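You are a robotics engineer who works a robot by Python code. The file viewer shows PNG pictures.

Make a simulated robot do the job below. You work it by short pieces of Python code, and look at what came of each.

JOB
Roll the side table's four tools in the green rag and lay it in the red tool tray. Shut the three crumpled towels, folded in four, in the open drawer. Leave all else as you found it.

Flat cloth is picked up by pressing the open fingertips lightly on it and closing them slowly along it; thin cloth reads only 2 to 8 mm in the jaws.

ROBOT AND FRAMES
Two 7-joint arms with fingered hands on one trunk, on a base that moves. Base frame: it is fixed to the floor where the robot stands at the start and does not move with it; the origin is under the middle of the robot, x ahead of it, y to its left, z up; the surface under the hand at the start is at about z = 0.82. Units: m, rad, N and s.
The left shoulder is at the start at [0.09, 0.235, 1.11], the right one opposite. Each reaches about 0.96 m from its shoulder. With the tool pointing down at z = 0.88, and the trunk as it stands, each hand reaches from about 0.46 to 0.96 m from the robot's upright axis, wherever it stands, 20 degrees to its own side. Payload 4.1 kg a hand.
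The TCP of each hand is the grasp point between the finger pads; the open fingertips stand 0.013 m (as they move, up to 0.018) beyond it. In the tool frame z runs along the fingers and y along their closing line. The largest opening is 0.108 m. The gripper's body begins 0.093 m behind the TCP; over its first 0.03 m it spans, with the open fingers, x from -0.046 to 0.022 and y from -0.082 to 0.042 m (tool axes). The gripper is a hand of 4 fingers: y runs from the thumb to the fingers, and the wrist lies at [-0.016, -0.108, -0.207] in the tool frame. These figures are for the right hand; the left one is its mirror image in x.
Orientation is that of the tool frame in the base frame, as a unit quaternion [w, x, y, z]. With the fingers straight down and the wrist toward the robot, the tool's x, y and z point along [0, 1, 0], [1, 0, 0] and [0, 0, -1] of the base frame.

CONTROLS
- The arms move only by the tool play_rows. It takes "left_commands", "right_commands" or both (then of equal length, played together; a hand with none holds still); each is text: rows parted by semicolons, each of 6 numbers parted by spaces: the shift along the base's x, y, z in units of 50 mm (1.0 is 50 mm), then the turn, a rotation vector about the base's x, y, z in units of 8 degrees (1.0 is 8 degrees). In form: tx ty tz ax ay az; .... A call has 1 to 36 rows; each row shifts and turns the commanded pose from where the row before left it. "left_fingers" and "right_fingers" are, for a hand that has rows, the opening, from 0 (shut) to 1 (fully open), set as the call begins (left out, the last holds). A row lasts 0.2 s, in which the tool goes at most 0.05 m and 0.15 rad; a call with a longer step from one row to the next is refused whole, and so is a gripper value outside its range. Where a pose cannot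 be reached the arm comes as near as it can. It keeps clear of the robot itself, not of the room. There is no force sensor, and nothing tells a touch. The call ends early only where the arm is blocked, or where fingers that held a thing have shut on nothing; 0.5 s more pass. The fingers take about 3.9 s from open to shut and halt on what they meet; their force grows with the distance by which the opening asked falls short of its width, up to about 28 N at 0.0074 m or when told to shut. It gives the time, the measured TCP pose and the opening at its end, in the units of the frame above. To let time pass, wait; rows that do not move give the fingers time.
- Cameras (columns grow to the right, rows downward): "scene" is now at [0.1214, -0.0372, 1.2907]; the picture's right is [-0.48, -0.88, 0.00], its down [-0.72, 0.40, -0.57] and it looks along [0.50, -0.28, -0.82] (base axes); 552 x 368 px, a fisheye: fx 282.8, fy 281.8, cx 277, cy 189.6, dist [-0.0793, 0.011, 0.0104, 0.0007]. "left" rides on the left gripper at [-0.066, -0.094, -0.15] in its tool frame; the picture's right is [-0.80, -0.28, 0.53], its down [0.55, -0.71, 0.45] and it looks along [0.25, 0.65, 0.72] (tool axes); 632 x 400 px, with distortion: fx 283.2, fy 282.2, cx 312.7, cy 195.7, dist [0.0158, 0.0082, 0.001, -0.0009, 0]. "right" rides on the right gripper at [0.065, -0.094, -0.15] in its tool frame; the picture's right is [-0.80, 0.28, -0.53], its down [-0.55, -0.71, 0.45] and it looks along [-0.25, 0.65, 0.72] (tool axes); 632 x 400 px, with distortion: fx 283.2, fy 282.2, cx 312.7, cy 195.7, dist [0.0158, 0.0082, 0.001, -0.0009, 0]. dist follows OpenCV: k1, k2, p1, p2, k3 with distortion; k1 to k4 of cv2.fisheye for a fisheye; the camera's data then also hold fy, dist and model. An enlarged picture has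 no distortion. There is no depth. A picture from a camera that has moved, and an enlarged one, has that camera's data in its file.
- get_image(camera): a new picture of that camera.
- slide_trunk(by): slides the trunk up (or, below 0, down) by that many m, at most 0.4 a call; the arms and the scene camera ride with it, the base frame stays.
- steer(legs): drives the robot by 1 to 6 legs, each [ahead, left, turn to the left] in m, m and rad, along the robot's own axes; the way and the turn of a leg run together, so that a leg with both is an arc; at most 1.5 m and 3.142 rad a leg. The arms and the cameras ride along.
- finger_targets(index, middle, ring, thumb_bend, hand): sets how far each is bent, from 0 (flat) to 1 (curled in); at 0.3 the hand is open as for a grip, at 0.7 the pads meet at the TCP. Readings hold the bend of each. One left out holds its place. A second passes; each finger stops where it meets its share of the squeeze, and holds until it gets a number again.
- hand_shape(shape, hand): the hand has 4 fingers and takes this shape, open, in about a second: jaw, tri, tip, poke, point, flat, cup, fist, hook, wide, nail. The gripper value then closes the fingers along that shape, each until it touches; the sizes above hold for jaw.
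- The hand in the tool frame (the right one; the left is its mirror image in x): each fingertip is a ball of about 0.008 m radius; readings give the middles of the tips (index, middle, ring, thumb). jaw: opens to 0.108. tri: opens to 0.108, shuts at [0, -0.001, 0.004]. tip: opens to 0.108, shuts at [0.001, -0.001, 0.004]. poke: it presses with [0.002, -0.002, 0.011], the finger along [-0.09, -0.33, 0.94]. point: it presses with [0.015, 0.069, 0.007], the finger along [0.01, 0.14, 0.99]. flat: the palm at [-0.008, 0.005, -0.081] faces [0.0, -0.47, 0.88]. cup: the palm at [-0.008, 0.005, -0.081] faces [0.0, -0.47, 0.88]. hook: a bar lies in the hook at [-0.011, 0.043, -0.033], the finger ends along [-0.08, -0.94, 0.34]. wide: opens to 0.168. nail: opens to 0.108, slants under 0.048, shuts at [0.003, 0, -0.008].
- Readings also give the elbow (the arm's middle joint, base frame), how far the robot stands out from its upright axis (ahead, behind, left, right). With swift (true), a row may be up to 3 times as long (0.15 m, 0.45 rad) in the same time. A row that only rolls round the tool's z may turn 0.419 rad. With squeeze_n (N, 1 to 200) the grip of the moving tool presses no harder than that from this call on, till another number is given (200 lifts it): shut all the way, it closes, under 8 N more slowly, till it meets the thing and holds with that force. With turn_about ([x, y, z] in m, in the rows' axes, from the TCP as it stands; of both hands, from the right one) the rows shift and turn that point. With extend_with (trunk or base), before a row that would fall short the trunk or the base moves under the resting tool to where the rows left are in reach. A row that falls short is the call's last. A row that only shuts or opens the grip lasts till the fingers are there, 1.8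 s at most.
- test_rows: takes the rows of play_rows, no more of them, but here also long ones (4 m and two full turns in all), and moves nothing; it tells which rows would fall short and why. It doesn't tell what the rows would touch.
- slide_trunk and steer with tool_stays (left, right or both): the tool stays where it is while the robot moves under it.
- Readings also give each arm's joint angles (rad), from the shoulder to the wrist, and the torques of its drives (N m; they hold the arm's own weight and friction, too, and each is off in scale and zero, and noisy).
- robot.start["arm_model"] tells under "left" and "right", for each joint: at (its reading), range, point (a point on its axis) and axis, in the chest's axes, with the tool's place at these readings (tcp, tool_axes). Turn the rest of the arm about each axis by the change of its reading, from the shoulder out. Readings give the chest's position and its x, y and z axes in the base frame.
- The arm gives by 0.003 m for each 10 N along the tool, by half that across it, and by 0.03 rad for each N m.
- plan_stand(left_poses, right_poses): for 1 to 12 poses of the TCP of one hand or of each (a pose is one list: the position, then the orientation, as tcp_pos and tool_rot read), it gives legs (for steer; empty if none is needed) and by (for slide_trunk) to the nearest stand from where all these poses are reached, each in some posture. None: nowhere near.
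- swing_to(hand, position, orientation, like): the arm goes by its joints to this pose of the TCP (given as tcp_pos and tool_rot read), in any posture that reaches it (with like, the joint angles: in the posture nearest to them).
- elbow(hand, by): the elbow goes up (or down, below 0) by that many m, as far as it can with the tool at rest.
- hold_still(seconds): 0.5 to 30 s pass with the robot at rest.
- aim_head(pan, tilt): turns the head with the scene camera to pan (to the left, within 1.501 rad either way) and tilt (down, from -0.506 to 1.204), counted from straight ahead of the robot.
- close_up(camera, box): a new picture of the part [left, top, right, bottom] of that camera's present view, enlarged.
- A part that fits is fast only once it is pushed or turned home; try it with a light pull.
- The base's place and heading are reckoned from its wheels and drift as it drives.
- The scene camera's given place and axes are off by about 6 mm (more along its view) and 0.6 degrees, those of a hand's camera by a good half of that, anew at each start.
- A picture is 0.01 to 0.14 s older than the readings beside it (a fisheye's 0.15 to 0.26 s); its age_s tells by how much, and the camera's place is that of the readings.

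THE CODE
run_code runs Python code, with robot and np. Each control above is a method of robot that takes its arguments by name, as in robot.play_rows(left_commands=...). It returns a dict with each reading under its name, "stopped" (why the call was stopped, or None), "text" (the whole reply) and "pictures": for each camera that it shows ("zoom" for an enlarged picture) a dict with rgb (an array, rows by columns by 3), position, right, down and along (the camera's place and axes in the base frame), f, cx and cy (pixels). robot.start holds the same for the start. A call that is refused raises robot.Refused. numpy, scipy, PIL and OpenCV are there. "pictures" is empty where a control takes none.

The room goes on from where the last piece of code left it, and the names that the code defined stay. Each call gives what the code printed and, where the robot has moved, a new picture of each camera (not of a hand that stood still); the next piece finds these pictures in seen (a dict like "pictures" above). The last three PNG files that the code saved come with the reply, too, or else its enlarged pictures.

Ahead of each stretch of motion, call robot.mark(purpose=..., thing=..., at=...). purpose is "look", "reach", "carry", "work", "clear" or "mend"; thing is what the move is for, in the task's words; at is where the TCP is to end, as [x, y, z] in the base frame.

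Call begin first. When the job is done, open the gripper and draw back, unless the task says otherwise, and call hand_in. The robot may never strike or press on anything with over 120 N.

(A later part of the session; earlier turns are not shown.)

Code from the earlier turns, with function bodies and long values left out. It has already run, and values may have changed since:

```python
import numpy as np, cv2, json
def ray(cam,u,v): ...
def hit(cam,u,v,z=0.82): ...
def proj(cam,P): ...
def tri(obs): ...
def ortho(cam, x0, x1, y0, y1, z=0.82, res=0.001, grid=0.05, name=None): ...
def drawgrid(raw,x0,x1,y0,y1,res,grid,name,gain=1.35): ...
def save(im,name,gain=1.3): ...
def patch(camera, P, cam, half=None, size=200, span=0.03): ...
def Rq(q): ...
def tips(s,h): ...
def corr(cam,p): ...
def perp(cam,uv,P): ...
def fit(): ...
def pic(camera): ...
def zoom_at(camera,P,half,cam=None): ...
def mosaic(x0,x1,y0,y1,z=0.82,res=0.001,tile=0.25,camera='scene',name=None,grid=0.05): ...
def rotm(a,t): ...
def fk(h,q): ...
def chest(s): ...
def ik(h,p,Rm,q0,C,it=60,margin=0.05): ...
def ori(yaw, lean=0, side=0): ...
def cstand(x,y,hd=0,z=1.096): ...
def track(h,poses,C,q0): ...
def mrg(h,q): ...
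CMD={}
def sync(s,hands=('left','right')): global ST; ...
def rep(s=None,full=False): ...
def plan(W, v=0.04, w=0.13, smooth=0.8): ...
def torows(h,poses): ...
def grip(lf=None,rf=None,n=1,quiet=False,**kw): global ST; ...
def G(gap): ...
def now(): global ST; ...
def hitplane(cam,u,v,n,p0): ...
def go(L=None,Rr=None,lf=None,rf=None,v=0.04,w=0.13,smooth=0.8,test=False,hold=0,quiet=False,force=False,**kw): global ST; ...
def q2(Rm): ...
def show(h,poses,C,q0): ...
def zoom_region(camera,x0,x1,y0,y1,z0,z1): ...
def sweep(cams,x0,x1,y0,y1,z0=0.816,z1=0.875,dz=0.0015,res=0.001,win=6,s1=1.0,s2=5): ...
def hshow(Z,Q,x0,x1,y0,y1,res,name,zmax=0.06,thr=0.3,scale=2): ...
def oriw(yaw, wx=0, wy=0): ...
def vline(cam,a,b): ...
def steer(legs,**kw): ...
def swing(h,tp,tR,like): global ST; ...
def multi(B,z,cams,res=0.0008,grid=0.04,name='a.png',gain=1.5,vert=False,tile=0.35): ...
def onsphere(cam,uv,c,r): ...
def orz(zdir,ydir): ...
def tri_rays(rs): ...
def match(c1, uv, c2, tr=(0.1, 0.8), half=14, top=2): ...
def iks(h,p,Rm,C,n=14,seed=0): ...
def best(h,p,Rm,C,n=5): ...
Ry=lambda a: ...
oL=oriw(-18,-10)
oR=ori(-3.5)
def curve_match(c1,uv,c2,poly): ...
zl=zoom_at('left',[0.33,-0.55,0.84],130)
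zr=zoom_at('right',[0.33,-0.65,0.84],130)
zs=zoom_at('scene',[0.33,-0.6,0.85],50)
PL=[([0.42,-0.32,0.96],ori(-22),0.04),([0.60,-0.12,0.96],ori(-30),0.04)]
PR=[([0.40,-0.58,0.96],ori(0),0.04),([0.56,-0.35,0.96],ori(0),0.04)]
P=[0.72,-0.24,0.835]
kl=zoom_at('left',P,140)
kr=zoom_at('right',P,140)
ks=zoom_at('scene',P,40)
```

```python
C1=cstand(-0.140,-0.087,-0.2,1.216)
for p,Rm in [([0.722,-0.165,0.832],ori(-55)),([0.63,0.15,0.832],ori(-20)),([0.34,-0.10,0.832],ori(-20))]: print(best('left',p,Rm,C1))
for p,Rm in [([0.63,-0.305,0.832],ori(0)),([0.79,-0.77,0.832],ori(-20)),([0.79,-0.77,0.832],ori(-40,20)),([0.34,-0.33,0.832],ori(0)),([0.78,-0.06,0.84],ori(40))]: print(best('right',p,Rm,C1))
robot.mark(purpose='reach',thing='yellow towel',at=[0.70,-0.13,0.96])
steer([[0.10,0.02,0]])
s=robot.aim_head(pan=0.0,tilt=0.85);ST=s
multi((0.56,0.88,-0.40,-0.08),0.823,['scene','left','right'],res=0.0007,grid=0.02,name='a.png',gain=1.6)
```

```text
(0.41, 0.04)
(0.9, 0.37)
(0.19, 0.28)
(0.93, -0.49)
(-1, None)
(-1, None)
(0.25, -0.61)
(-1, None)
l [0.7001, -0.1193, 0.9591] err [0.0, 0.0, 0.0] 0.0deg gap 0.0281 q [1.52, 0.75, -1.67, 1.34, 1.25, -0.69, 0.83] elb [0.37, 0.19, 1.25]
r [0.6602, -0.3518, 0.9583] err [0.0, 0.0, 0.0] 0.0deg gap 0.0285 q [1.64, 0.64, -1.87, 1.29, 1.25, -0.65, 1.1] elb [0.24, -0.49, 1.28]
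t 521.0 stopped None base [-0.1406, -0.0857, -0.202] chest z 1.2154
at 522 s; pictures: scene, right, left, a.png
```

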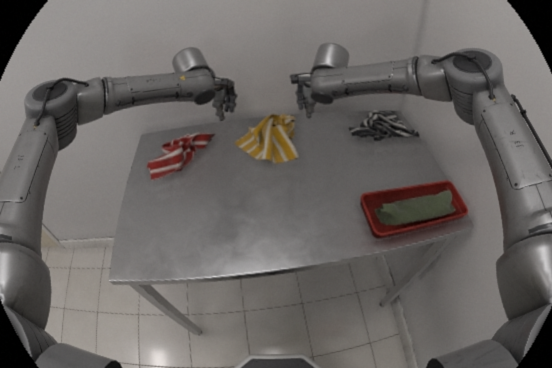

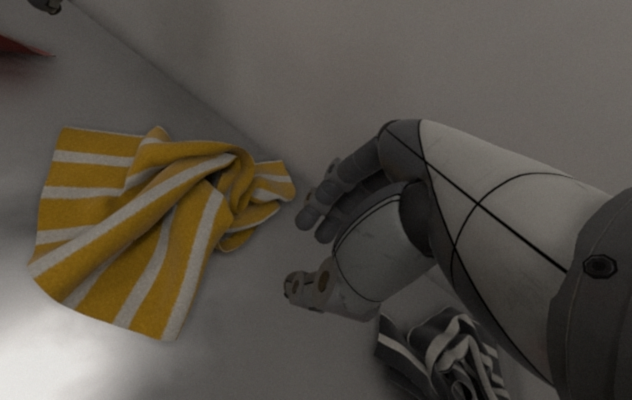

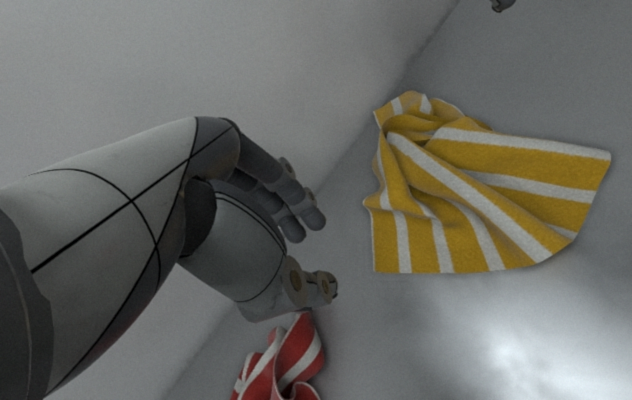

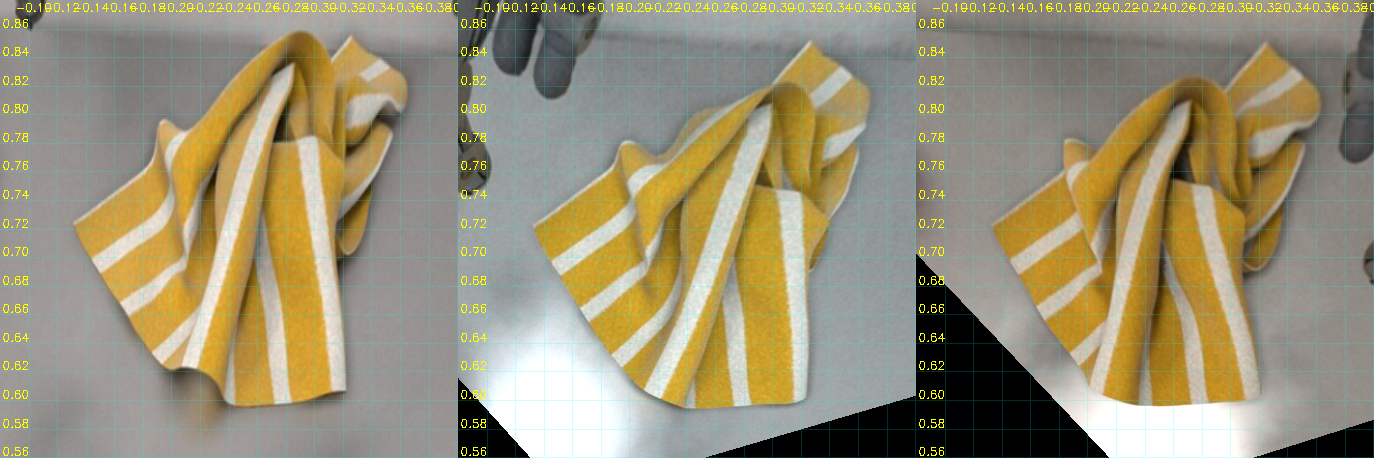

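```python
robot.mark(purpose='reach',thing='yellow towel',at=[0.68,-0.235,0.832])
oL=ori(-56);oR=ori(3)
go([([0.7245,-0.168,0.865],oL,0.03),([0.7245,-0.168,0.832],oL,0.009)],[([0.633,-0.302,0.865],oR,0.03),([0.633,-0.302,0.832],oR,0.009)],lf=G(0.027),rf=G(0.027));rep(full=True)
save([zoom_at('left',CMD['left'][0],90),zoom_at('right',CMD['right'][0],90)],'z0.png',1.7)
```

```text
10 rows: left hand would fall short: row 8 (row 8: the arm is stretched; short by 0.008 m and 0.0 rad; the last pose is in reach with the trunk moved by -0.05 m; with extend_with the robot looks for a place from which the rows are in reach)
Traceback (most recent call last):
  File "code178", line 3, in <module>
    go([([0.7245,-0.168,0.865],oL,0.03),([0.7245,-0.168,0.832],oL,0.009)],[([0.633,-0.302,0.865],oR,0.03),([0.633,-0.302,0.832],oR,0.009)],lf=G(0.027),rf=G(0.027));rep(full=True)
    ~~^^^^^^^^^^^^^^^^^^^^^^^^^^^^^^^^^^^^^^^^^^^^^^^^^^^^^^^^^^^^^^^^^^^^^^^^^^^^^^^^^^^^^^^^^^^^^^^^^^^^^^^^^^^^^^^^^^^^^^^^^^^^^^^^^^^^^^^^^^^^^^^^^^^^^^^^^^^^^
  File "code33", line 17, in go
    if not ok and not force: raise RuntimeError('not in reach; nothing moved')
                             ^^^^^^^^^^^^^^^^^^^^^^^^^^^^^^^^^^^^^^^^^^^^^^^^^
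RuntimeError: not in reach; nothing moved
at 522 s; pictures: scene
```

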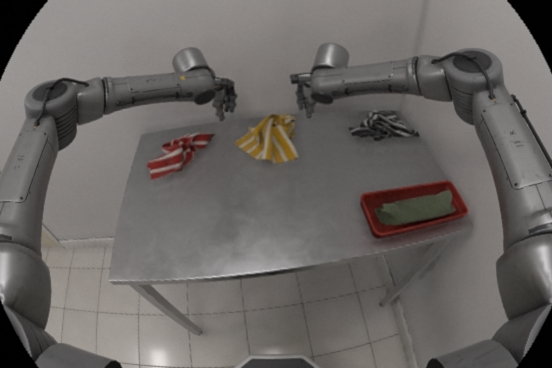

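```python
for yw in (-46,-40,-34):
    oL=ori(yw)
    PL=[([0.722,-0.168,0.865],oL,0.03),([0.722,-0.168,0.832],oL,0.009)];PR=[([0.633,-0.302,0.865],oR,0.03),([0.633,-0.302,0.832],oR,0.009)]
    if go(PL,PR,test=True): break
print(yw)
```

```text
10 rows: every row is in reach
-46
at 522 s; pictures: scene
```

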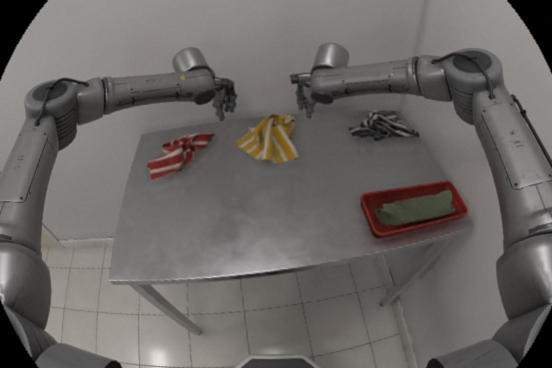

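```python
oL=ori(-42)
PL=[([0.722,-0.168,0.865],oL,0.03),([0.722,-0.168,0.832],oL,0.009)]
go(PL,PR,lf=G(0.027),rf=G(0.027));rep(full=True)
save([zoom_at('left',CMD['left'][0],90),zoom_at('right',CMD['right'][0],90)],'z0.png',1.7)
```

```text
l [0.7224, -0.1685, 0.8341] err [0.4, -0.5, 2.1] 0.3deg gap 0.0262 q [1.34, 0.41, -1.56, 0.8, 1.53, -0.56, 0.19] elb [0.37, 0.08, 1.15]
r [0.6317, -0.3015, 0.8349] err [-1.3, 0.5, 2.9] 0.1deg gap 0.0266 q [1.45, 0.52, -1.9, 1.26, 0.93, -0.58, 1.33] elb [0.25, -0.48, 1.2]
t 524.7 stopped None base [-0.1407, -0.0857, -0.202] chest z 1.2152
l [0.7224, -0.1685, 0.8341] err [0.4, -0.5, 2.1] 0.3deg gap 0.0262 q [1.34, 0.41, -1.56, 0.8, 1.53, -0.56, 0.19] elb [0.37, 0.08, 1.15]
   tips [[-0.0076, 0.0209, 0.0043], [0.0107, 0.0206, 0.0042], [0.0262, 0.0213, 0.0002], [0.0012, -0.0208, 0.0032]] bend [0.6, 0.6, 0.6, 0.6] tq [28.12, 6.8, 3.96, 0.65, -0.55, 0.3, -0.02]
r [0.6317, -0.3015, 0.8349] err [-1.3, 0.5, 2.9] 0.1deg gap 0.0266 q [1.45, 0.52, -1.9, 1.26, 0.93, -0.58, 1.33] elb [0.25, -0.48, 1.2]
   tips [[0.0086, 0.0198, 0.0047], [-0.0106, 0.0207, 0.0038], [-0.0268, 0.0223, 0.0003], [-0.0012, -0.0219, 0.0035]] bend [0.6, 0.6, 0.6, 0.6] tq [23.5, 7.63, 6.21, -2.4, -0.58, 0.04, -0.02]
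t 524.7 stopped None base [-0.1407, -0.0857, -0.202] chest z 1.2152
at 525 s; pictures: scene, right, left, z0.png
```

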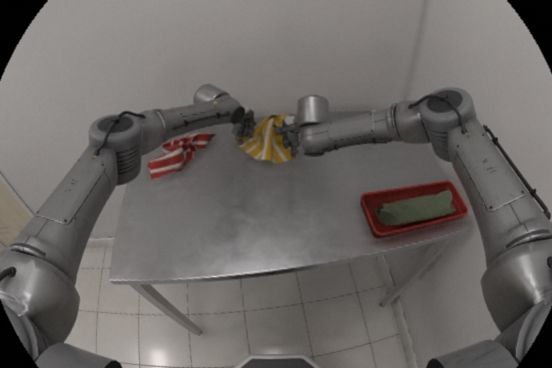

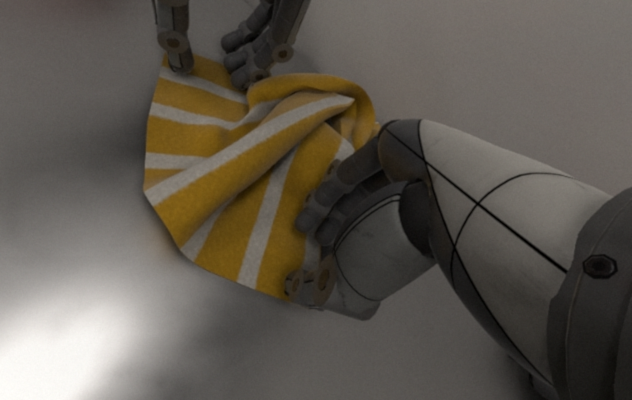

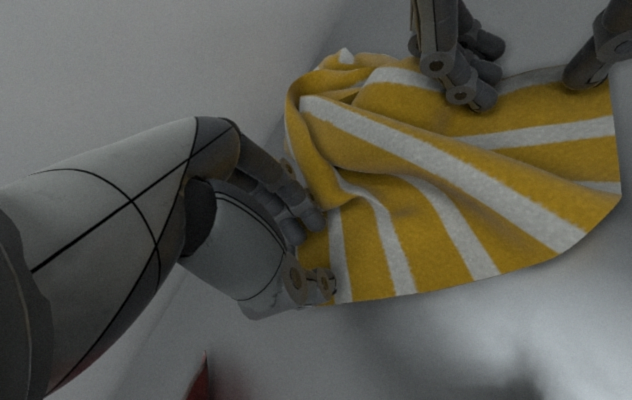

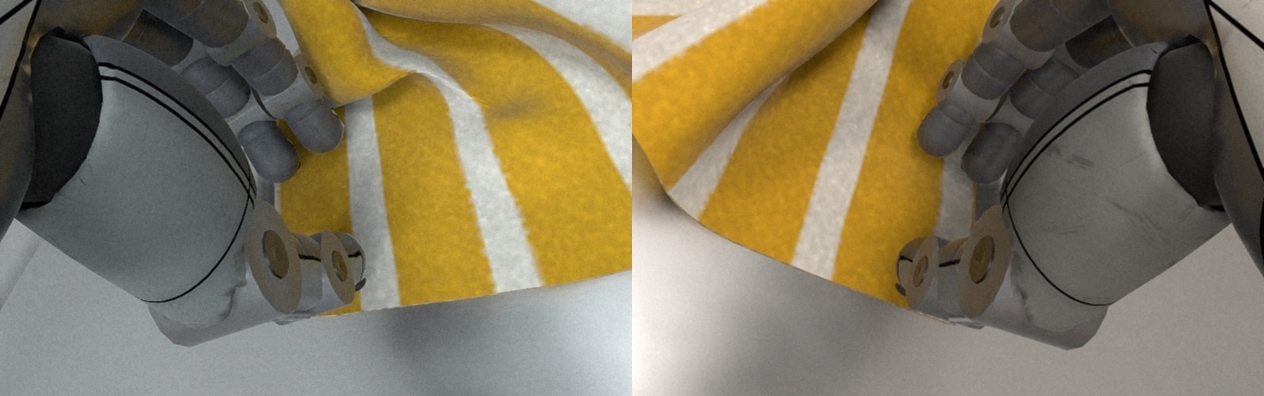

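```python
robot.mark(purpose='work',thing='yellow towel',at=[0.64,-0.23,0.92])
grip(0,0,n=4,squeeze_n=15)
go([([0.718,-0.165,0.86],oL,0.008),([0.675,-0.135,0.93],ori(-32),0.02)],[([0.63,-0.302,0.86],oR,0.008),([0.615,-0.315,0.93],ori(5),0.02)]);
save([zoom_at('scene',[0.67,-0.23,0.88],50)],'z0.png',1.5)
```

```text
l [0.7223, -0.1682, 0.8342] err [0.3, -0.2, 2.2] 0.4deg gap 0.0 q [1.34, 0.41, -1.56, 0.8, 1.53, -0.56, 0.19] elb [0.37, 0.08, 1.15]
   tips [[-0.009, 0.0038, 0.0046], [0.0102, 0.0049, 0.0048], [0.0273, -0.0001, 0.0], [-0.0011, -0.0105, 0.0044]] bend [0.69, 0.71, 0.72, 0.7] tq [28.63, 6.56, 3.83, 0.9, -0.54, 0.39, 0.03]
r [0.6317, -0.3016, 0.8354] err [-1.3, 0.4, 3.4] 0.1deg gap 0.0 q [1.45, 0.52, -1.9, 1.26, 0.93, -0.58, 1.33] elb [0.25, -0.48, 1.2]
   tips [[0.0087, 0.002, 0.0039], [-0.0093, 0.0032, 0.0055], [-0.0268, 0.0014, 0.0002], [0.0015, -0.0093, 0.0043]] bend [0.7, 0.71, 0.72, 0.7] tq [23.09, 7.24, 5.65, -2.62, -0.54, -0.06, 0.05]
t 527.4 stopped None base [-0.1407, -0.0857, -0.202] chest z 1.2151
l [0.6733, -0.1357, 0.9309] err [-1.7, -0.7, 0.9] 0.3deg gap 0.0 q [1.48, 0.74, -1.69, 1.42, 1.12, -0.67, 0.94] elb [0.37, 0.19, 1.24]
r [0.6131, -0.3145, 0.9313] err [-1.9, 0.5, 1.3] 0.3deg gap 0.0 q [1.6, 0.68, -1.88, 1.5, 1.02, -0.65, 1.28] elb [0.24, -0.51, 1.27]
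t 530.6 stopped None base [-0.1407, -0.0857, -0.202] chest z 1.2163
at 531 s; pictures: scene, right, left, z0.png
```

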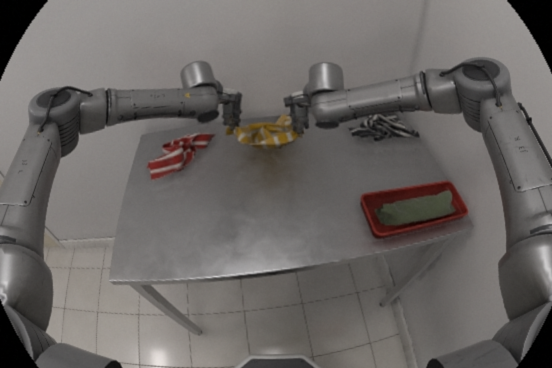

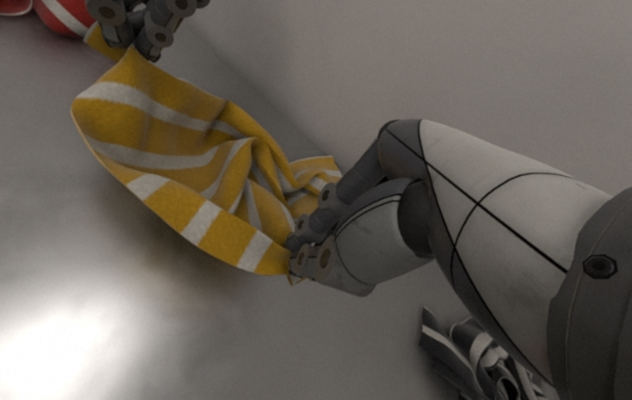

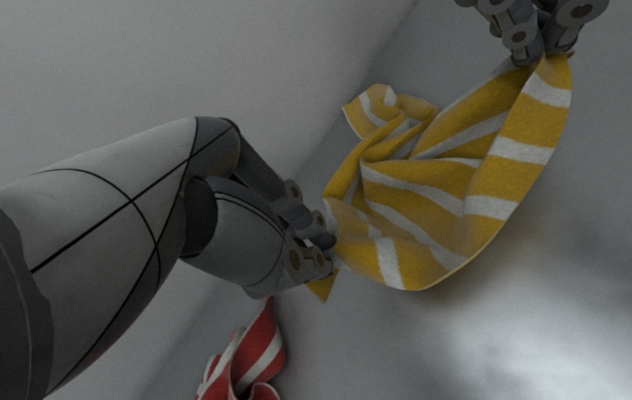

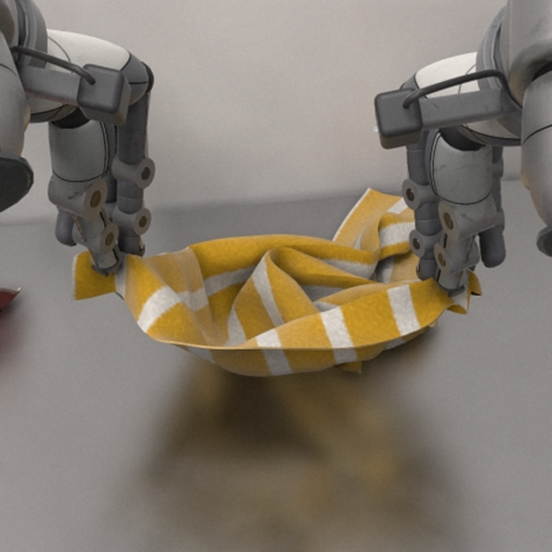

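```python
robot.mark(purpose='work',thing='yellow towel',at=[0.48,-0.21,1.24])
PL=[([0.60,-0.105,1.03],ori(-20,5),0.025),([0.52,-0.094,1.15],ori(-14,18),0.025),([0.48,-0.093,1.24],ori(-14,28),0.02)]
PR=[([0.585,-0.325,1.03],ori(8,5),0.025),([0.52,-0.326,1.15],ori(12,18),0.025),([0.48,-0.327,1.24],ori(14,28),0.02)]
C=chest(ST);show('left',PL,C,ST['left_joint angles']);show('right',PR,C,ST['right_joint angles'])
go(PL,PR)
zs=zoom_at('scene',[0.48,-0.21,1.06],95)
save(zs,'z0.png',1.5)
```

```text
l [ 0.6  -0.1   1.03] err 0.000 [ 1.56  0.97 -1.64  1.87  0.87 -0.96  1.41] elb [0.35 0.26 1.29]
l [ 0.52 -0.09  1.15] err 0.000 [ 1.67  1.12 -1.55  2.26  0.72 -1.28  1.7 ] elb [0.32 0.3  1.34]
l [ 0.48 -0.09  1.24] err 0.000 [ 1.79  1.18 -1.48  2.41  0.71 -1.41  1.75] elb [0.3  0.31 1.38]
r [ 0.58 -0.32  1.03] err 0.000 [ 1.7   0.86 -1.82  1.71  1.   -0.69  1.26] elb [ 0.2  -0.56  1.33]
r [ 0.52 -0.33  1.15] err 0.000 [ 1.76  1.13 -1.71  2.06  0.76 -0.74  1.4 ] elb [ 0.12 -0.62  1.36]
r [ 0.48 -0.33  1.24] err 0.000 [ 1.8   1.29 -1.61  2.21  0.68 -0.75  1.45] elb [ 0.07 -0.65  1.38]
l [0.4782, -0.0944, 1.2408] err [-1.8, -1.4, 0.8] 0.3deg gap 0.0 q [1.8, 1.18, -1.48, 2.42, 0.72, -1.42, 1.76] elb [0.3, 0.31, 1.38]
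r [0.4785, -0.3273, 1.2408] err [-1.5, -0.3, 0.8] 0.1deg gap 0.0 q [1.84, 1.3, -1.65, 2.22, 0.68, -0.73, 1.47] elb [0.06, -0.64, 1.39]
t 534.8 stopped None base [-0.1407, -0.0857, -0.202] chest z 1.2161
at 535 s; pictures: scene, right, left, z0.png
```

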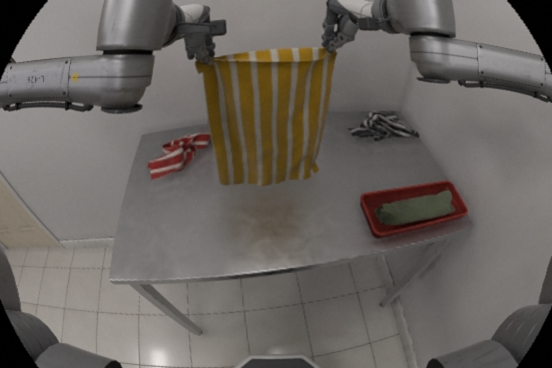

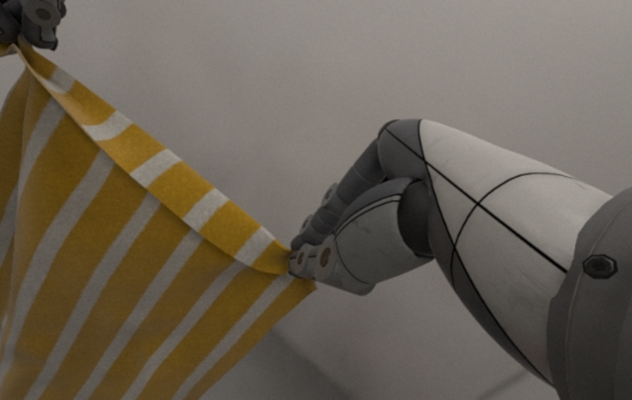

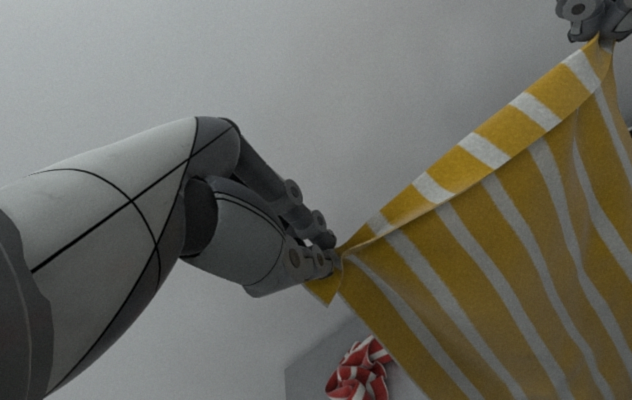

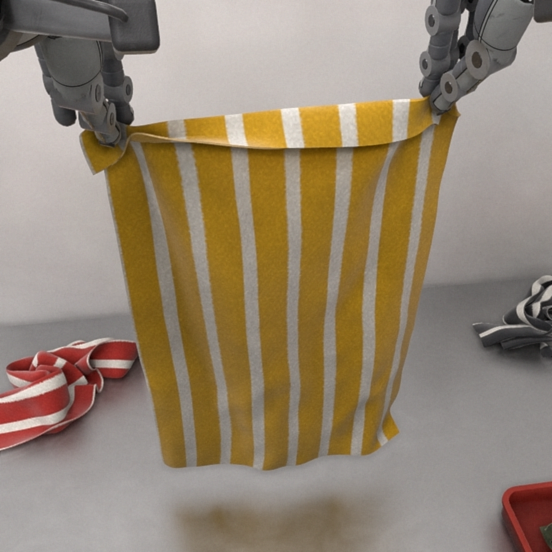

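```python
zs=zoom_at('scene',[0.48,-0.21,1.06],95)
save(zs,'z0.png',1.5)
for uv in [(165,465),(265,470),(365,455),(398,433),(290,108),(290,148)]:
    print(uv,np.round(hitplane(zs,*uv,[1,0,0],[0.485,0,0]),3))
cl=pic('left');cr=pic('right')
zl=zoom_at('left',[0.485,-0.21,1.08],150)
for uv in [(240,300),(295,300),(335,300),(240,200),(345,200)]:
    print(match(zs,uv,zl,tr=(0.4,0.8)))
```

```text
(165, 465) [ 0.485 -0.078  0.89 ]
(265, 470) [ 0.485 -0.185  0.855]
(365, 455) [ 0.485 -0.303  0.853]
(398, 433) [ 0.485 -0.339  0.881]
(290, 108) [ 0.485 -0.219  1.233]
(290, 148) [ 0.485 -0.219  1.205]
(array([ 0.4603, -0.1699,  1.0985]), 0.87)
(array([ 0.4231, -0.2084,  1.1175]), 0.88)
(array([ 0.5748, -0.2839,  1.0051]), 0.79)
(array([ 0.4657, -0.1765,  1.1801]), 0.93)
(array([ 0.4771, -0.2604,  1.1653]), 0.71)
at 538 s; pictures: z0.png
```

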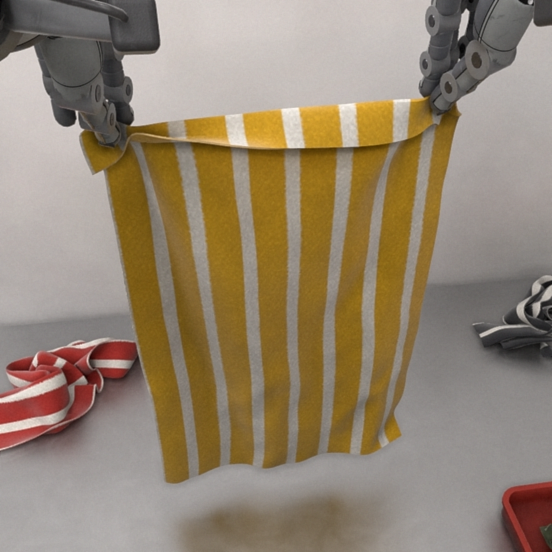

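```python
robot.mark(purpose='work',thing='yellow towel',at=[0.685,-0.24,0.99])
yl,yr=-0.121,-0.357
W=[(0.45,1.215,18,0.012),(0.455,1.19,17,0.008),(0.475,1.168,16,0.008),(0.525,1.128,14,0.014),(0.60,1.06,12,0.018),(0.68,0.99,12,0.018)]
PL=[([x,yl,z],ori(-14,l),v) for x,z,l,v in W]
PR=[([x,yr,z],ori(10,l),v) for x,z,l,v in W]
C=chest(ST);show('left',PL,C,ST['left_joint angles']);show('right',PR,C,ST['right_joint angles'])
go(PL,PR)
im=mosaic(0.35,0.8,-0.45,0.0,0.822,0.0007,name='m.png')
```

```text
l [ 0.45 -0.12  1.22] err 0.000 [ 1.84  1.09 -1.47  2.39  0.93 -1.44  1.77] elb [0.31 0.28 1.39]
l [ 0.46 -0.12  1.19] err 0.000 [ 1.8   1.08 -1.5   2.38  0.88 -1.42  1.78] elb [0.32 0.28 1.38]
l [ 0.48 -0.12  1.17] err 0.000 [ 1.75  1.07 -1.52  2.33  0.84 -1.38  1.76] elb [0.32 0.27 1.37]
l [ 0.52 -0.12  1.13] err 0.000 [ 1.67  1.03 -1.56  2.18  0.78 -1.27  1.69] elb [0.33 0.27 1.34]
l [ 0.6  -0.12  1.06] err 0.000 [ 1.56  0.94 -1.6   1.91  0.72 -1.1   1.59] elb [0.35 0.25 1.29]
l [ 0.68 -0.12  0.99] err 0.000 [ 1.45  0.81 -1.62  1.57  0.68 -0.9   1.5 ] elb [0.37 0.22 1.24]
r [ 0.45 -0.36  1.22] err 0.000 [ 1.93  1.34 -1.73  2.25  0.93 -0.79  1.35] elb [ 0.05 -0.64  1.41]
r [ 0.46 -0.36  1.19] err 0.000 [ 1.87  1.31 -1.73  2.24  0.88 -0.79  1.37] elb [ 0.06 -0.64  1.4 ]
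r [ 0.48 -0.36  1.17] err 0.000 [ 1.83  1.26 -1.74  2.18  0.86 -0.77  1.37] elb [ 0.08 -0.64  1.38]
r [ 0.52 -0.36  1.13] err 0.000 [ 1.76  1.14 -1.75  2.01  0.86 -0.71  1.33] elb [ 0.12 -0.62  1.36]
r [ 0.6  -0.36  1.06] err 0.000 [ 1.65  0.94 -1.77  1.7   0.89 -0.61  1.24] elb [ 0.18 -0.58  1.32]
r [ 0.68 -0.36  0.99] err 0.000 [ 1.56  0.71 -1.79  1.3   1.   -0.45  1.08] elb [ 0.23 -0.52  1.26]
l [0.6776, -0.1221, 0.9911] err [-2.4, -1.1, 1.1] 0.1deg gap 0.0 q [1.46, 0.83, -1.64, 1.61, 0.67, -0.92, 1.52] elb [0.36, 0.22, 1.25]
r [0.6783, -0.3568, 0.9913] err [-1.7, 0.2, 1.3] 0.3deg gap 0.0 q [1.58, 0.73, -1.83, 1.35, 0.94, -0.44, 1.16] elb [0.23, -0.53, 1.27]
t 544.5 stopped None base [-0.1407, -0.0857, -0.202] chest z 1.2158
at 545 s; pictures: scene, right, left, m.png
```

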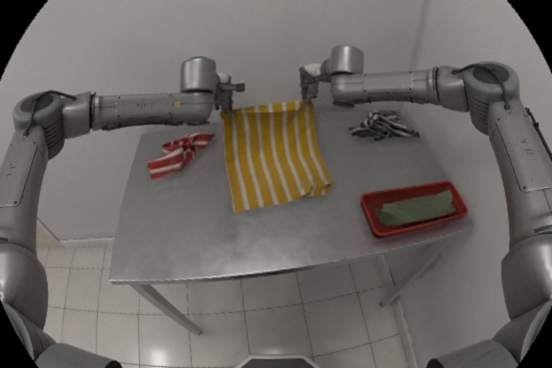

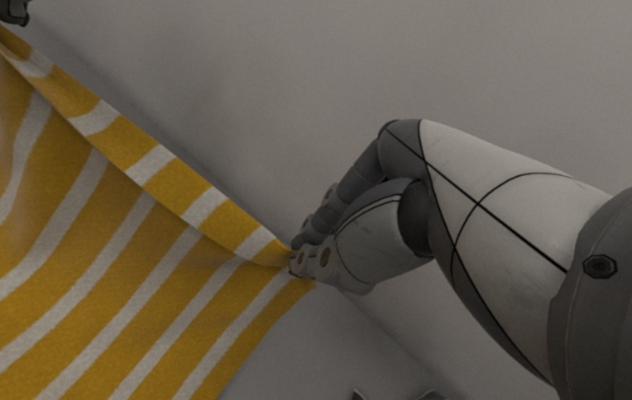

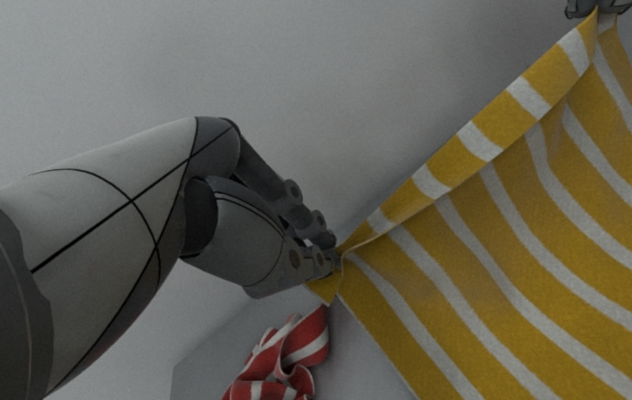

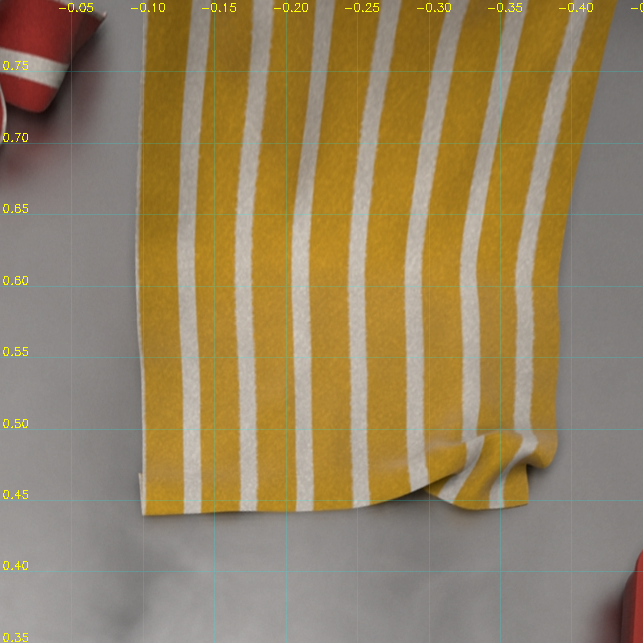

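```python
zs=zoom_at('scene',[0.47,-0.34,0.83],22)
save(zs,'z0.png',1.5)
```

```text
at 545 s; pictures: z0.png
```

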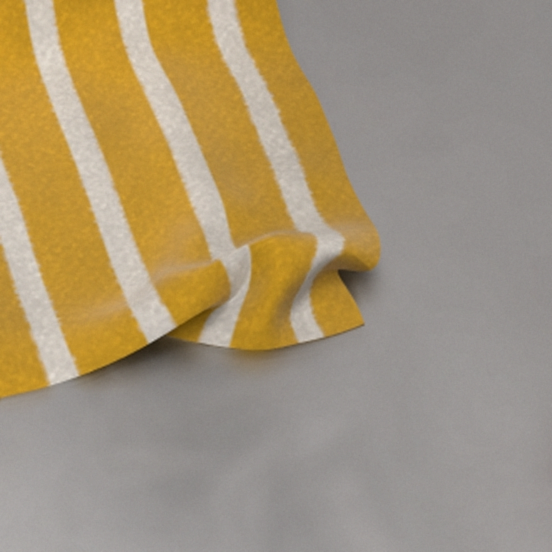

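```python
robot.mark(purpose='work',thing='yellow towel',at=[0.47,-0.245,0.86])
yl,yr=-0.121,-0.363
W=[(0.64,0.995,14,0.016),(0.565,0.975,18,0.016),(0.51,0.93,22,0.014),(0.482,0.88,25,0.012),(0.476,0.862,25,0.008)]
PL=[([x,yl,z],ori(-14,l),v) for x,z,l,v in W]
PR=[([x,yr,z],ori(6,l),v) for x,z,l,v in W]
go(PL,PR)
im=mosaic(0.38,0.72,-0.45,-0.03,0.825,0.0006,name='m.png')
save([zoom_at('left',[0.47,-0.15,0.83],130),zoom_at('right',[0.47,-0.33,0.83],130)],'z0.png',1.7)
```

```text
l [0.473, -0.1237, 0.8634] err [-3.0, -2.7, 1.4] 0.1deg gap 0.0 q [1.11, 0.79, -1.79, 2.07, -0.14, -1.42, 2.02] elb [0.34, 0.25, 1.12]
r [0.4734, -0.3627, 0.8637] err [-2.6, 0.3, 1.7] 0.1deg gap 0.0 q [0.96, 1.0, -1.58, 1.92, -0.26, -0.82, 1.81] elb [0.09, -0.65, 1.12]
t 549.5 stopped None base [-0.1407, -0.0857, -0.202] chest z 1.2155
at 550 s; pictures: scene, right, left, m.png, z0.png
```

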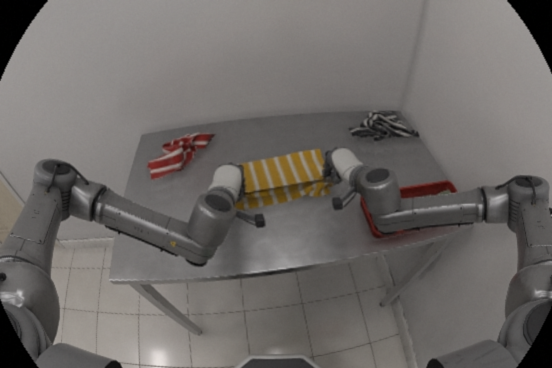

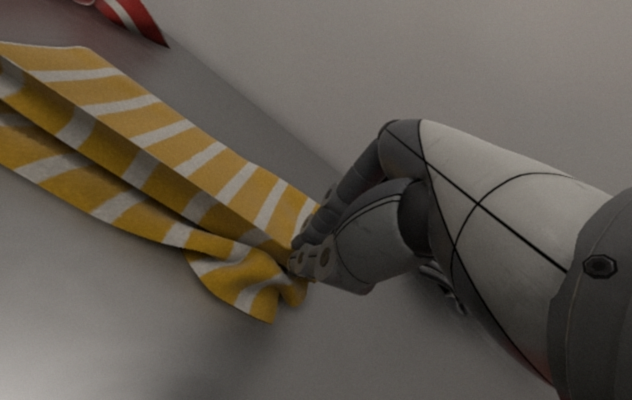

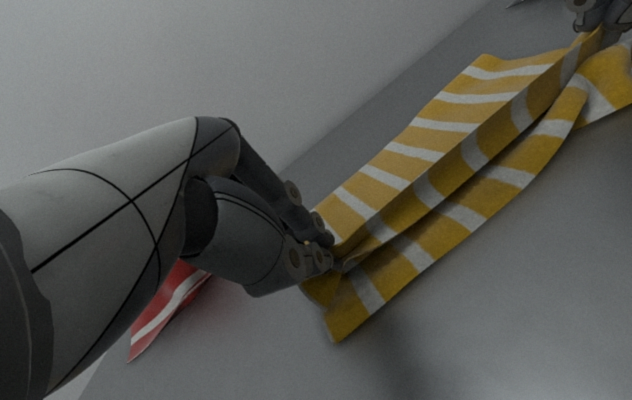

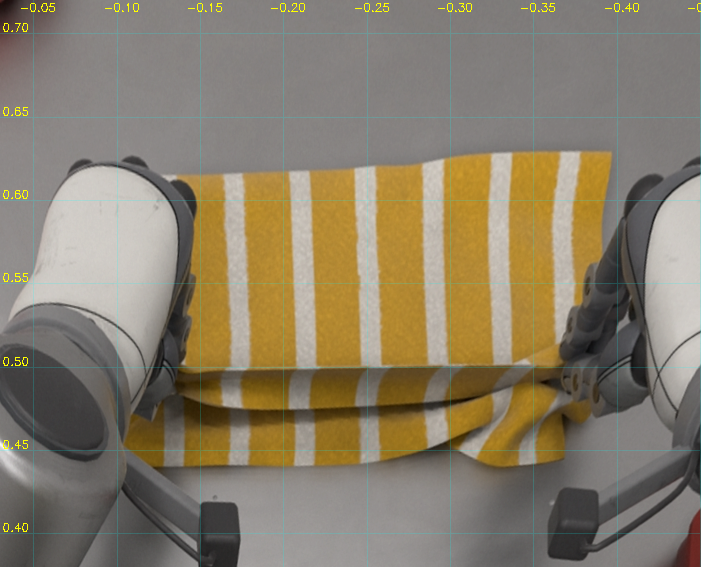

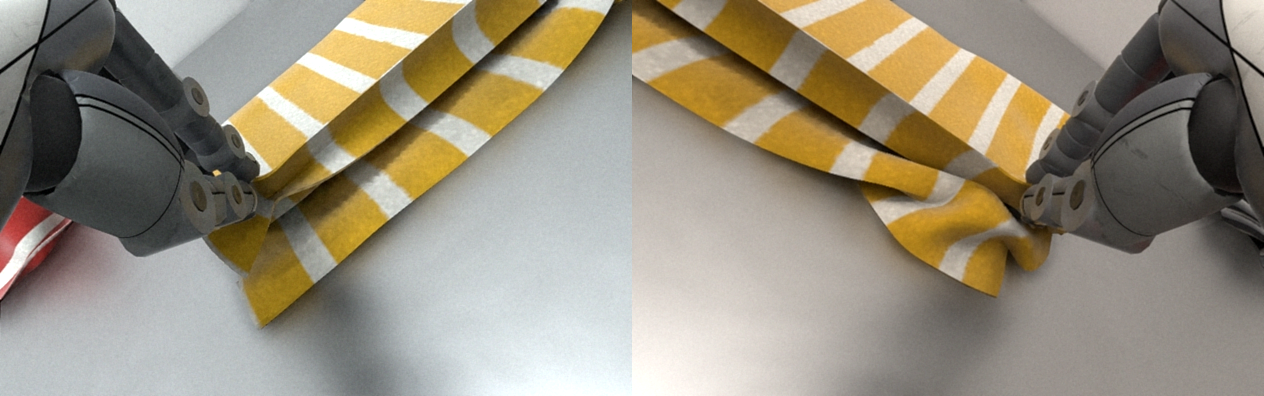

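```python
W=[(0.464,0.862,8,0.008),(0.468,0.852,-4,0.006),(0.473,0.843,-8,0.005)]
PL=[([x,-0.119,z],ori(-10,l),v) for x,z,l,v in W]
PR=[([x,-0.364,z+0.004],ori(4,l),v) for x,z,l,v in W]
go(PL,PR,quiet=True)
save([zoom_at('left',[0.47,-0.15,0.83],130),zoom_at('right',[0.47,-0.33,0.83],130)],'z0.png',1.7)
```

```text
at 552 s; pictures: scene, right, left, z0.png
```

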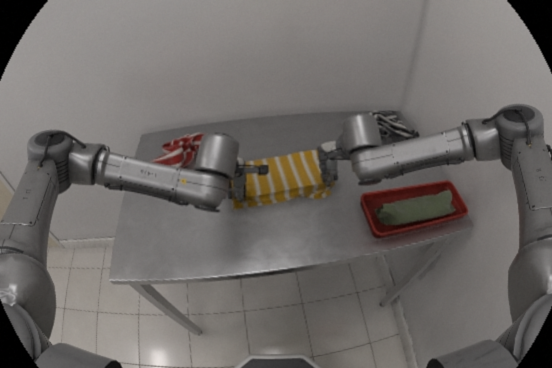

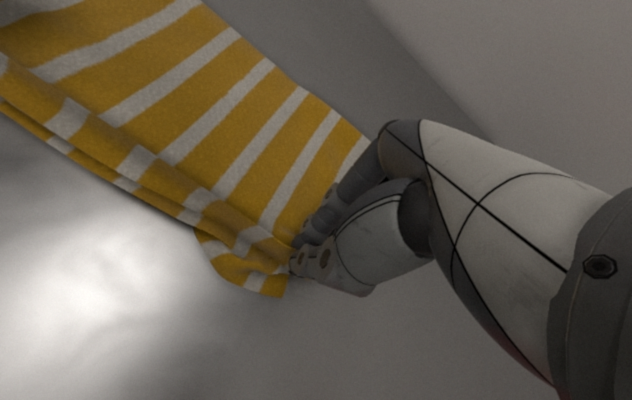

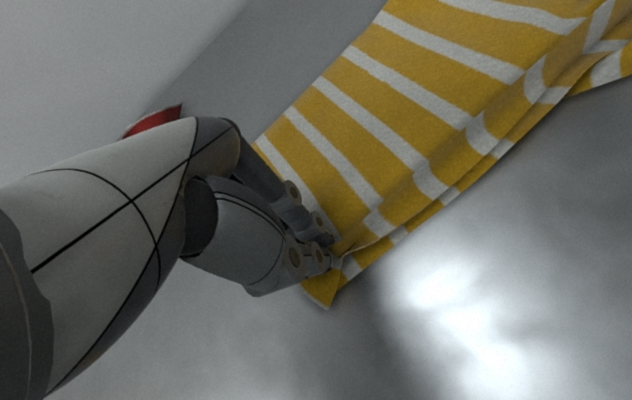

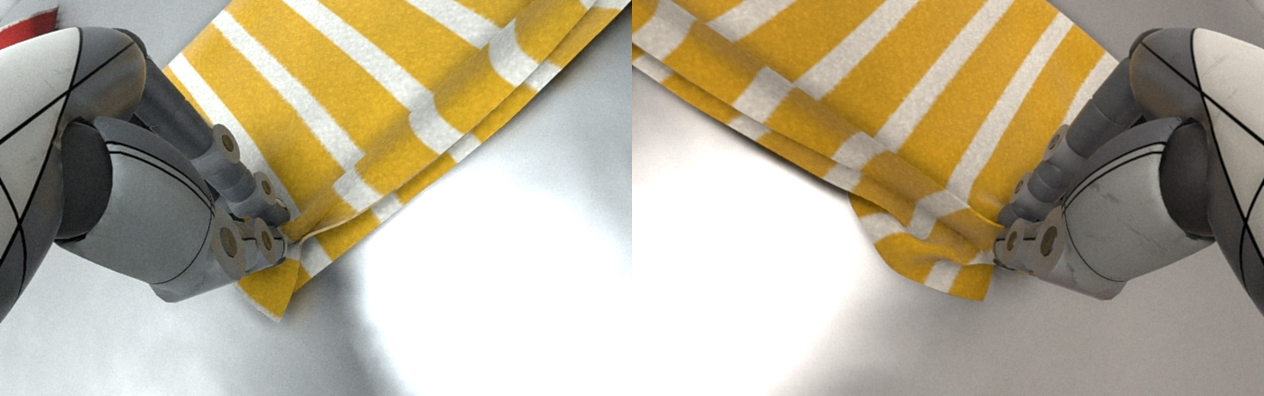

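```python
go([([0.472,-0.119,0.8375],ori(-10,0),0.004)],[([0.473,-0.364,0.8385],ori(4,0),0.004)],quiet=True)
robot.mark(purpose='clear',thing='yellow towel',at=[0.47,-0.245,0.90])
grip(G(0.03),G(0.034))
go([([0.472,-0.117,0.865],ori(-10,0),0.012),([0.47,-0.10,0.91],ori(-20,0),0.02)],[([0.473,-0.365,0.865],ori(4,0),0.012),([0.47,-0.375,0.91],ori(14,0),0.02)])
multi((0.40,0.68,-0.44,-0.05),0.825,['scene'],res=0.0005,grid=0.02,name='a.png',gain=1.4)
save([zoom_at('left',[0.50,-0.17,0.83],140),zoom_at('right',[0.50,-0.31,0.83],140)],'z0.png',1.7)
```

```text
l [0.4705, -0.1203, 0.8393] err [-1.5, -1.3, 1.8] 0.2deg gap 0.0308 q [1.21, 0.79, -1.68, 2.03, 0.47, -1.27, 1.85] elb [0.35, 0.24, 1.15]
   tips [[-0.0097, 0.0226, 0.0051], [0.0098, 0.0233, 0.0045], [0.0273, 0.0224, -0.0001], [0.0007, -0.0231, 0.0024]] bend [0.59, 0.58, 0.59, 0.59] tq [23.59, 5.61, 7.48, 4.06, -1.21, -0.12, 0.0]
r [0.4725, -0.3648, 0.8399] err [-0.5, -0.8, 1.4] 0.3deg gap 0.0353 q [1.28, 0.94, -1.79, 1.89, 0.49, -0.8, 1.54] elb [0.16, -0.62, 1.2]
   tips [[0.0088, 0.0247, 0.0049], [-0.0097, 0.0254, 0.0041], [-0.0268, 0.0249, -0.0005], [-0.0022, -0.0262, 0.0025]] bend [0.57, 0.57, 0.58, 0.56] tq [21.25, 7.51, 8.58, 0.76, -1.03, 0.1, 0.05]
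t 555.0 stopped None base [-0.1407, -0.0857, -0.202] chest z 1.2157
l [0.4689, -0.1012, 0.9115] err [-1.1, -1.2, 1.5] 0.3deg gap 0.0308 q [1.31, 0.95, -1.66, 2.17, 0.56, -1.17, 1.68] elb [0.34, 0.28, 1.21]
r [0.4694, -0.3757, 0.9106] err [-0.6, -0.7, 0.6] 0.3deg gap 0.0353 q [1.43, 1.06, -1.82, 1.98, 0.67, -0.67, 1.31] elb [0.14, -0.63, 1.26]
t 556.9 stopped None base [-0.1407, -0.0857, -0.202] chest z 1.2162
at 557 s; pictures: scene, right, left, a.png, z0.png
```

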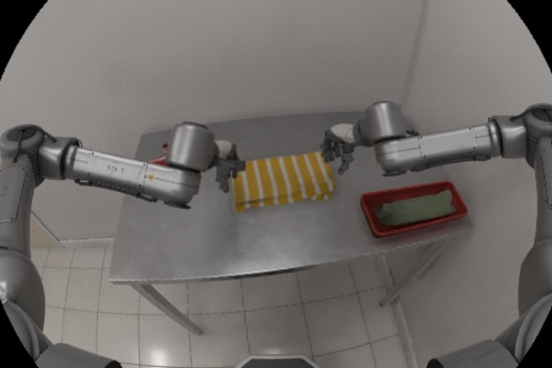

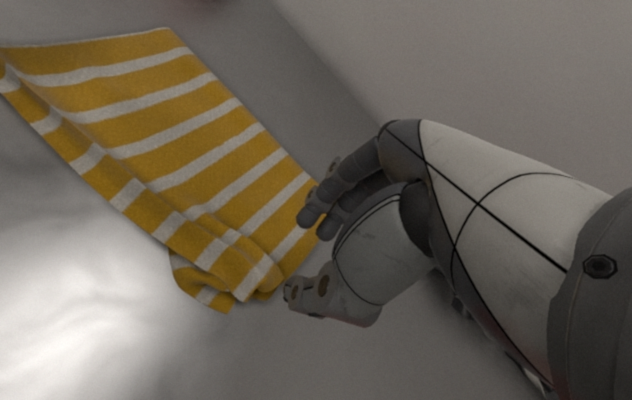

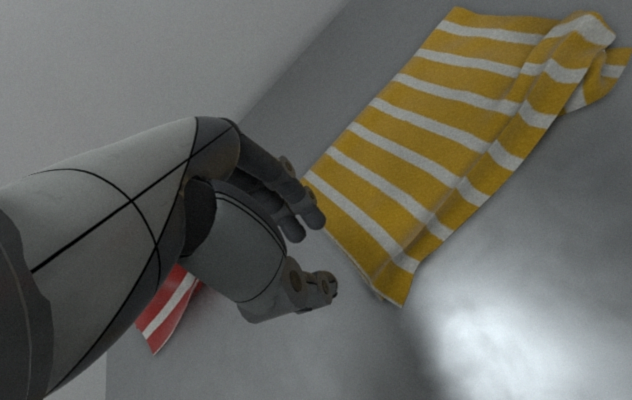

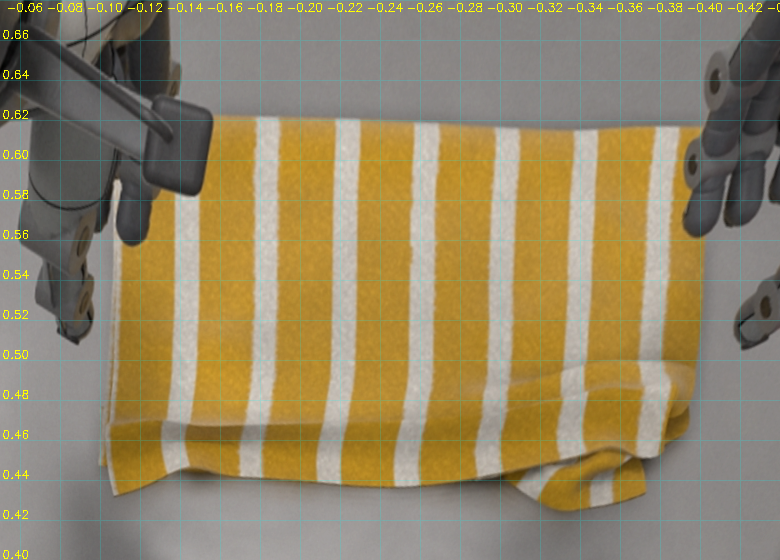

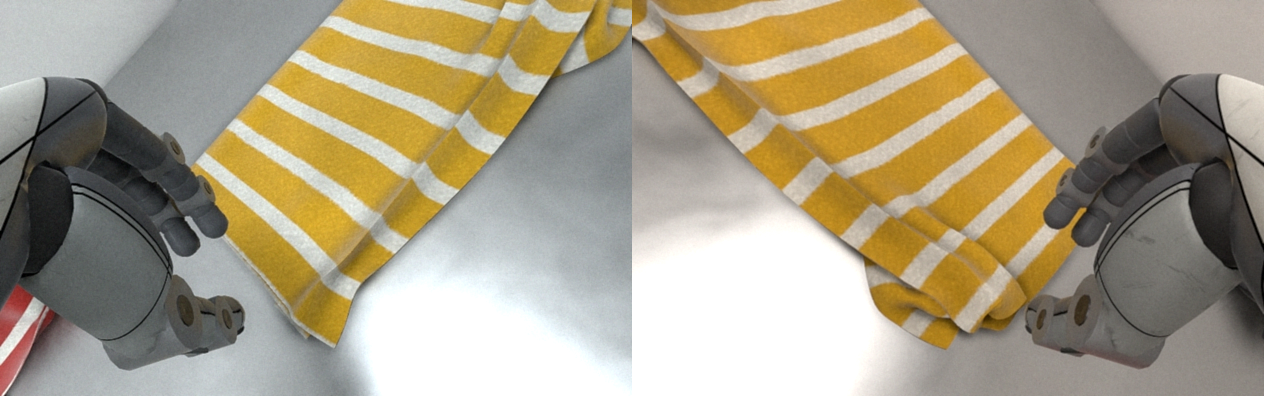

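```python
robot.mark(purpose='work',thing='yellow towel',at=[0.476,-0.333,0.835])
oS=ori(35,3)
PL=[([0.54,-0.10,0.92],ori(-55),0.03),([0.585,-0.10,0.915],ori(-80),0.01)]
PR=[([0.473,-0.336,0.875],oS,0.02),([0.473,-0.336,0.8345],oS,0.007)]
go(PL,PR,lf=G(0.027),rf=G(0.072));rep(full=True)
save([zoom_at('left',[0.47,-0.34,0.83],80),zoom_at('right',[0.47,-0.34,0.83],130)],'z0.png',1.7)
save(zoom_at('scene',[0.47,-0.34,0.83],25),'z1.png',1.5)
```

```text
l [0.5838, -0.101, 0.9162] err [-1.2, -1.0, 1.2] 0.4deg gap 0.027 q [1.48, 0.89, -1.65, 1.53, 2.0, -0.59, -0.49] elb [0.36, 0.24, 1.26]
r [0.4726, -0.3367, 0.8362] err [-0.4, -0.7, 1.7] 0.1deg gap 0.0733 q [1.32, 0.94, -1.86, 1.81, 0.59, -0.35, 1.04] elb [0.16, -0.62, 1.21]
t 560.0 stopped None base [-0.1407, -0.0857, -0.202] chest z 1.2157
l [0.5838, -0.101, 0.9162] err [-1.2, -1.0, 1.2] 0.4deg gap 0.027 q [1.48, 0.89, -1.65, 1.53, 2.0, -0.59, -0.49] elb [0.36, 0.24, 1.26]
   tips [[-0.009, 0.0212, 0.0036], [0.01, 0.0213, 0.0038], [0.0267, 0.0224, -0.0002], [0.0005, -0.0222, 0.003]] bend [0.6, 0.6, 0.6, 0.6] tq [27.29, 6.95, 7.93, 0.24, -0.49, 0.72, -0.01]
r [0.4726, -0.3367, 0.8362] err [-0.4, -0.7, 1.7] 0.1deg gap 0.0733 q [1.32, 0.94, -1.86, 1.81, 0.59, -0.35, 1.04] elb [0.16, -0.62, 1.21]
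   tips [[0.0091, 0.0443, 0.0051], [-0.0107, 0.0441, 0.0035], [-0.0278, 0.0443, 0.0005], [-0.0046, -0.0442, 0.0031]] bend [0.43, 0.43, 0.43, 0.43] tq [20.59, 7.58, 8.18, 0.03, -0.73, 0.54, 0.01]
t 560.0 stopped None base [-0.1407, -0.0857, -0.202] chest z 1.2157
at 560 s; pictures: scene, right, left, z0.png, z1.png
```

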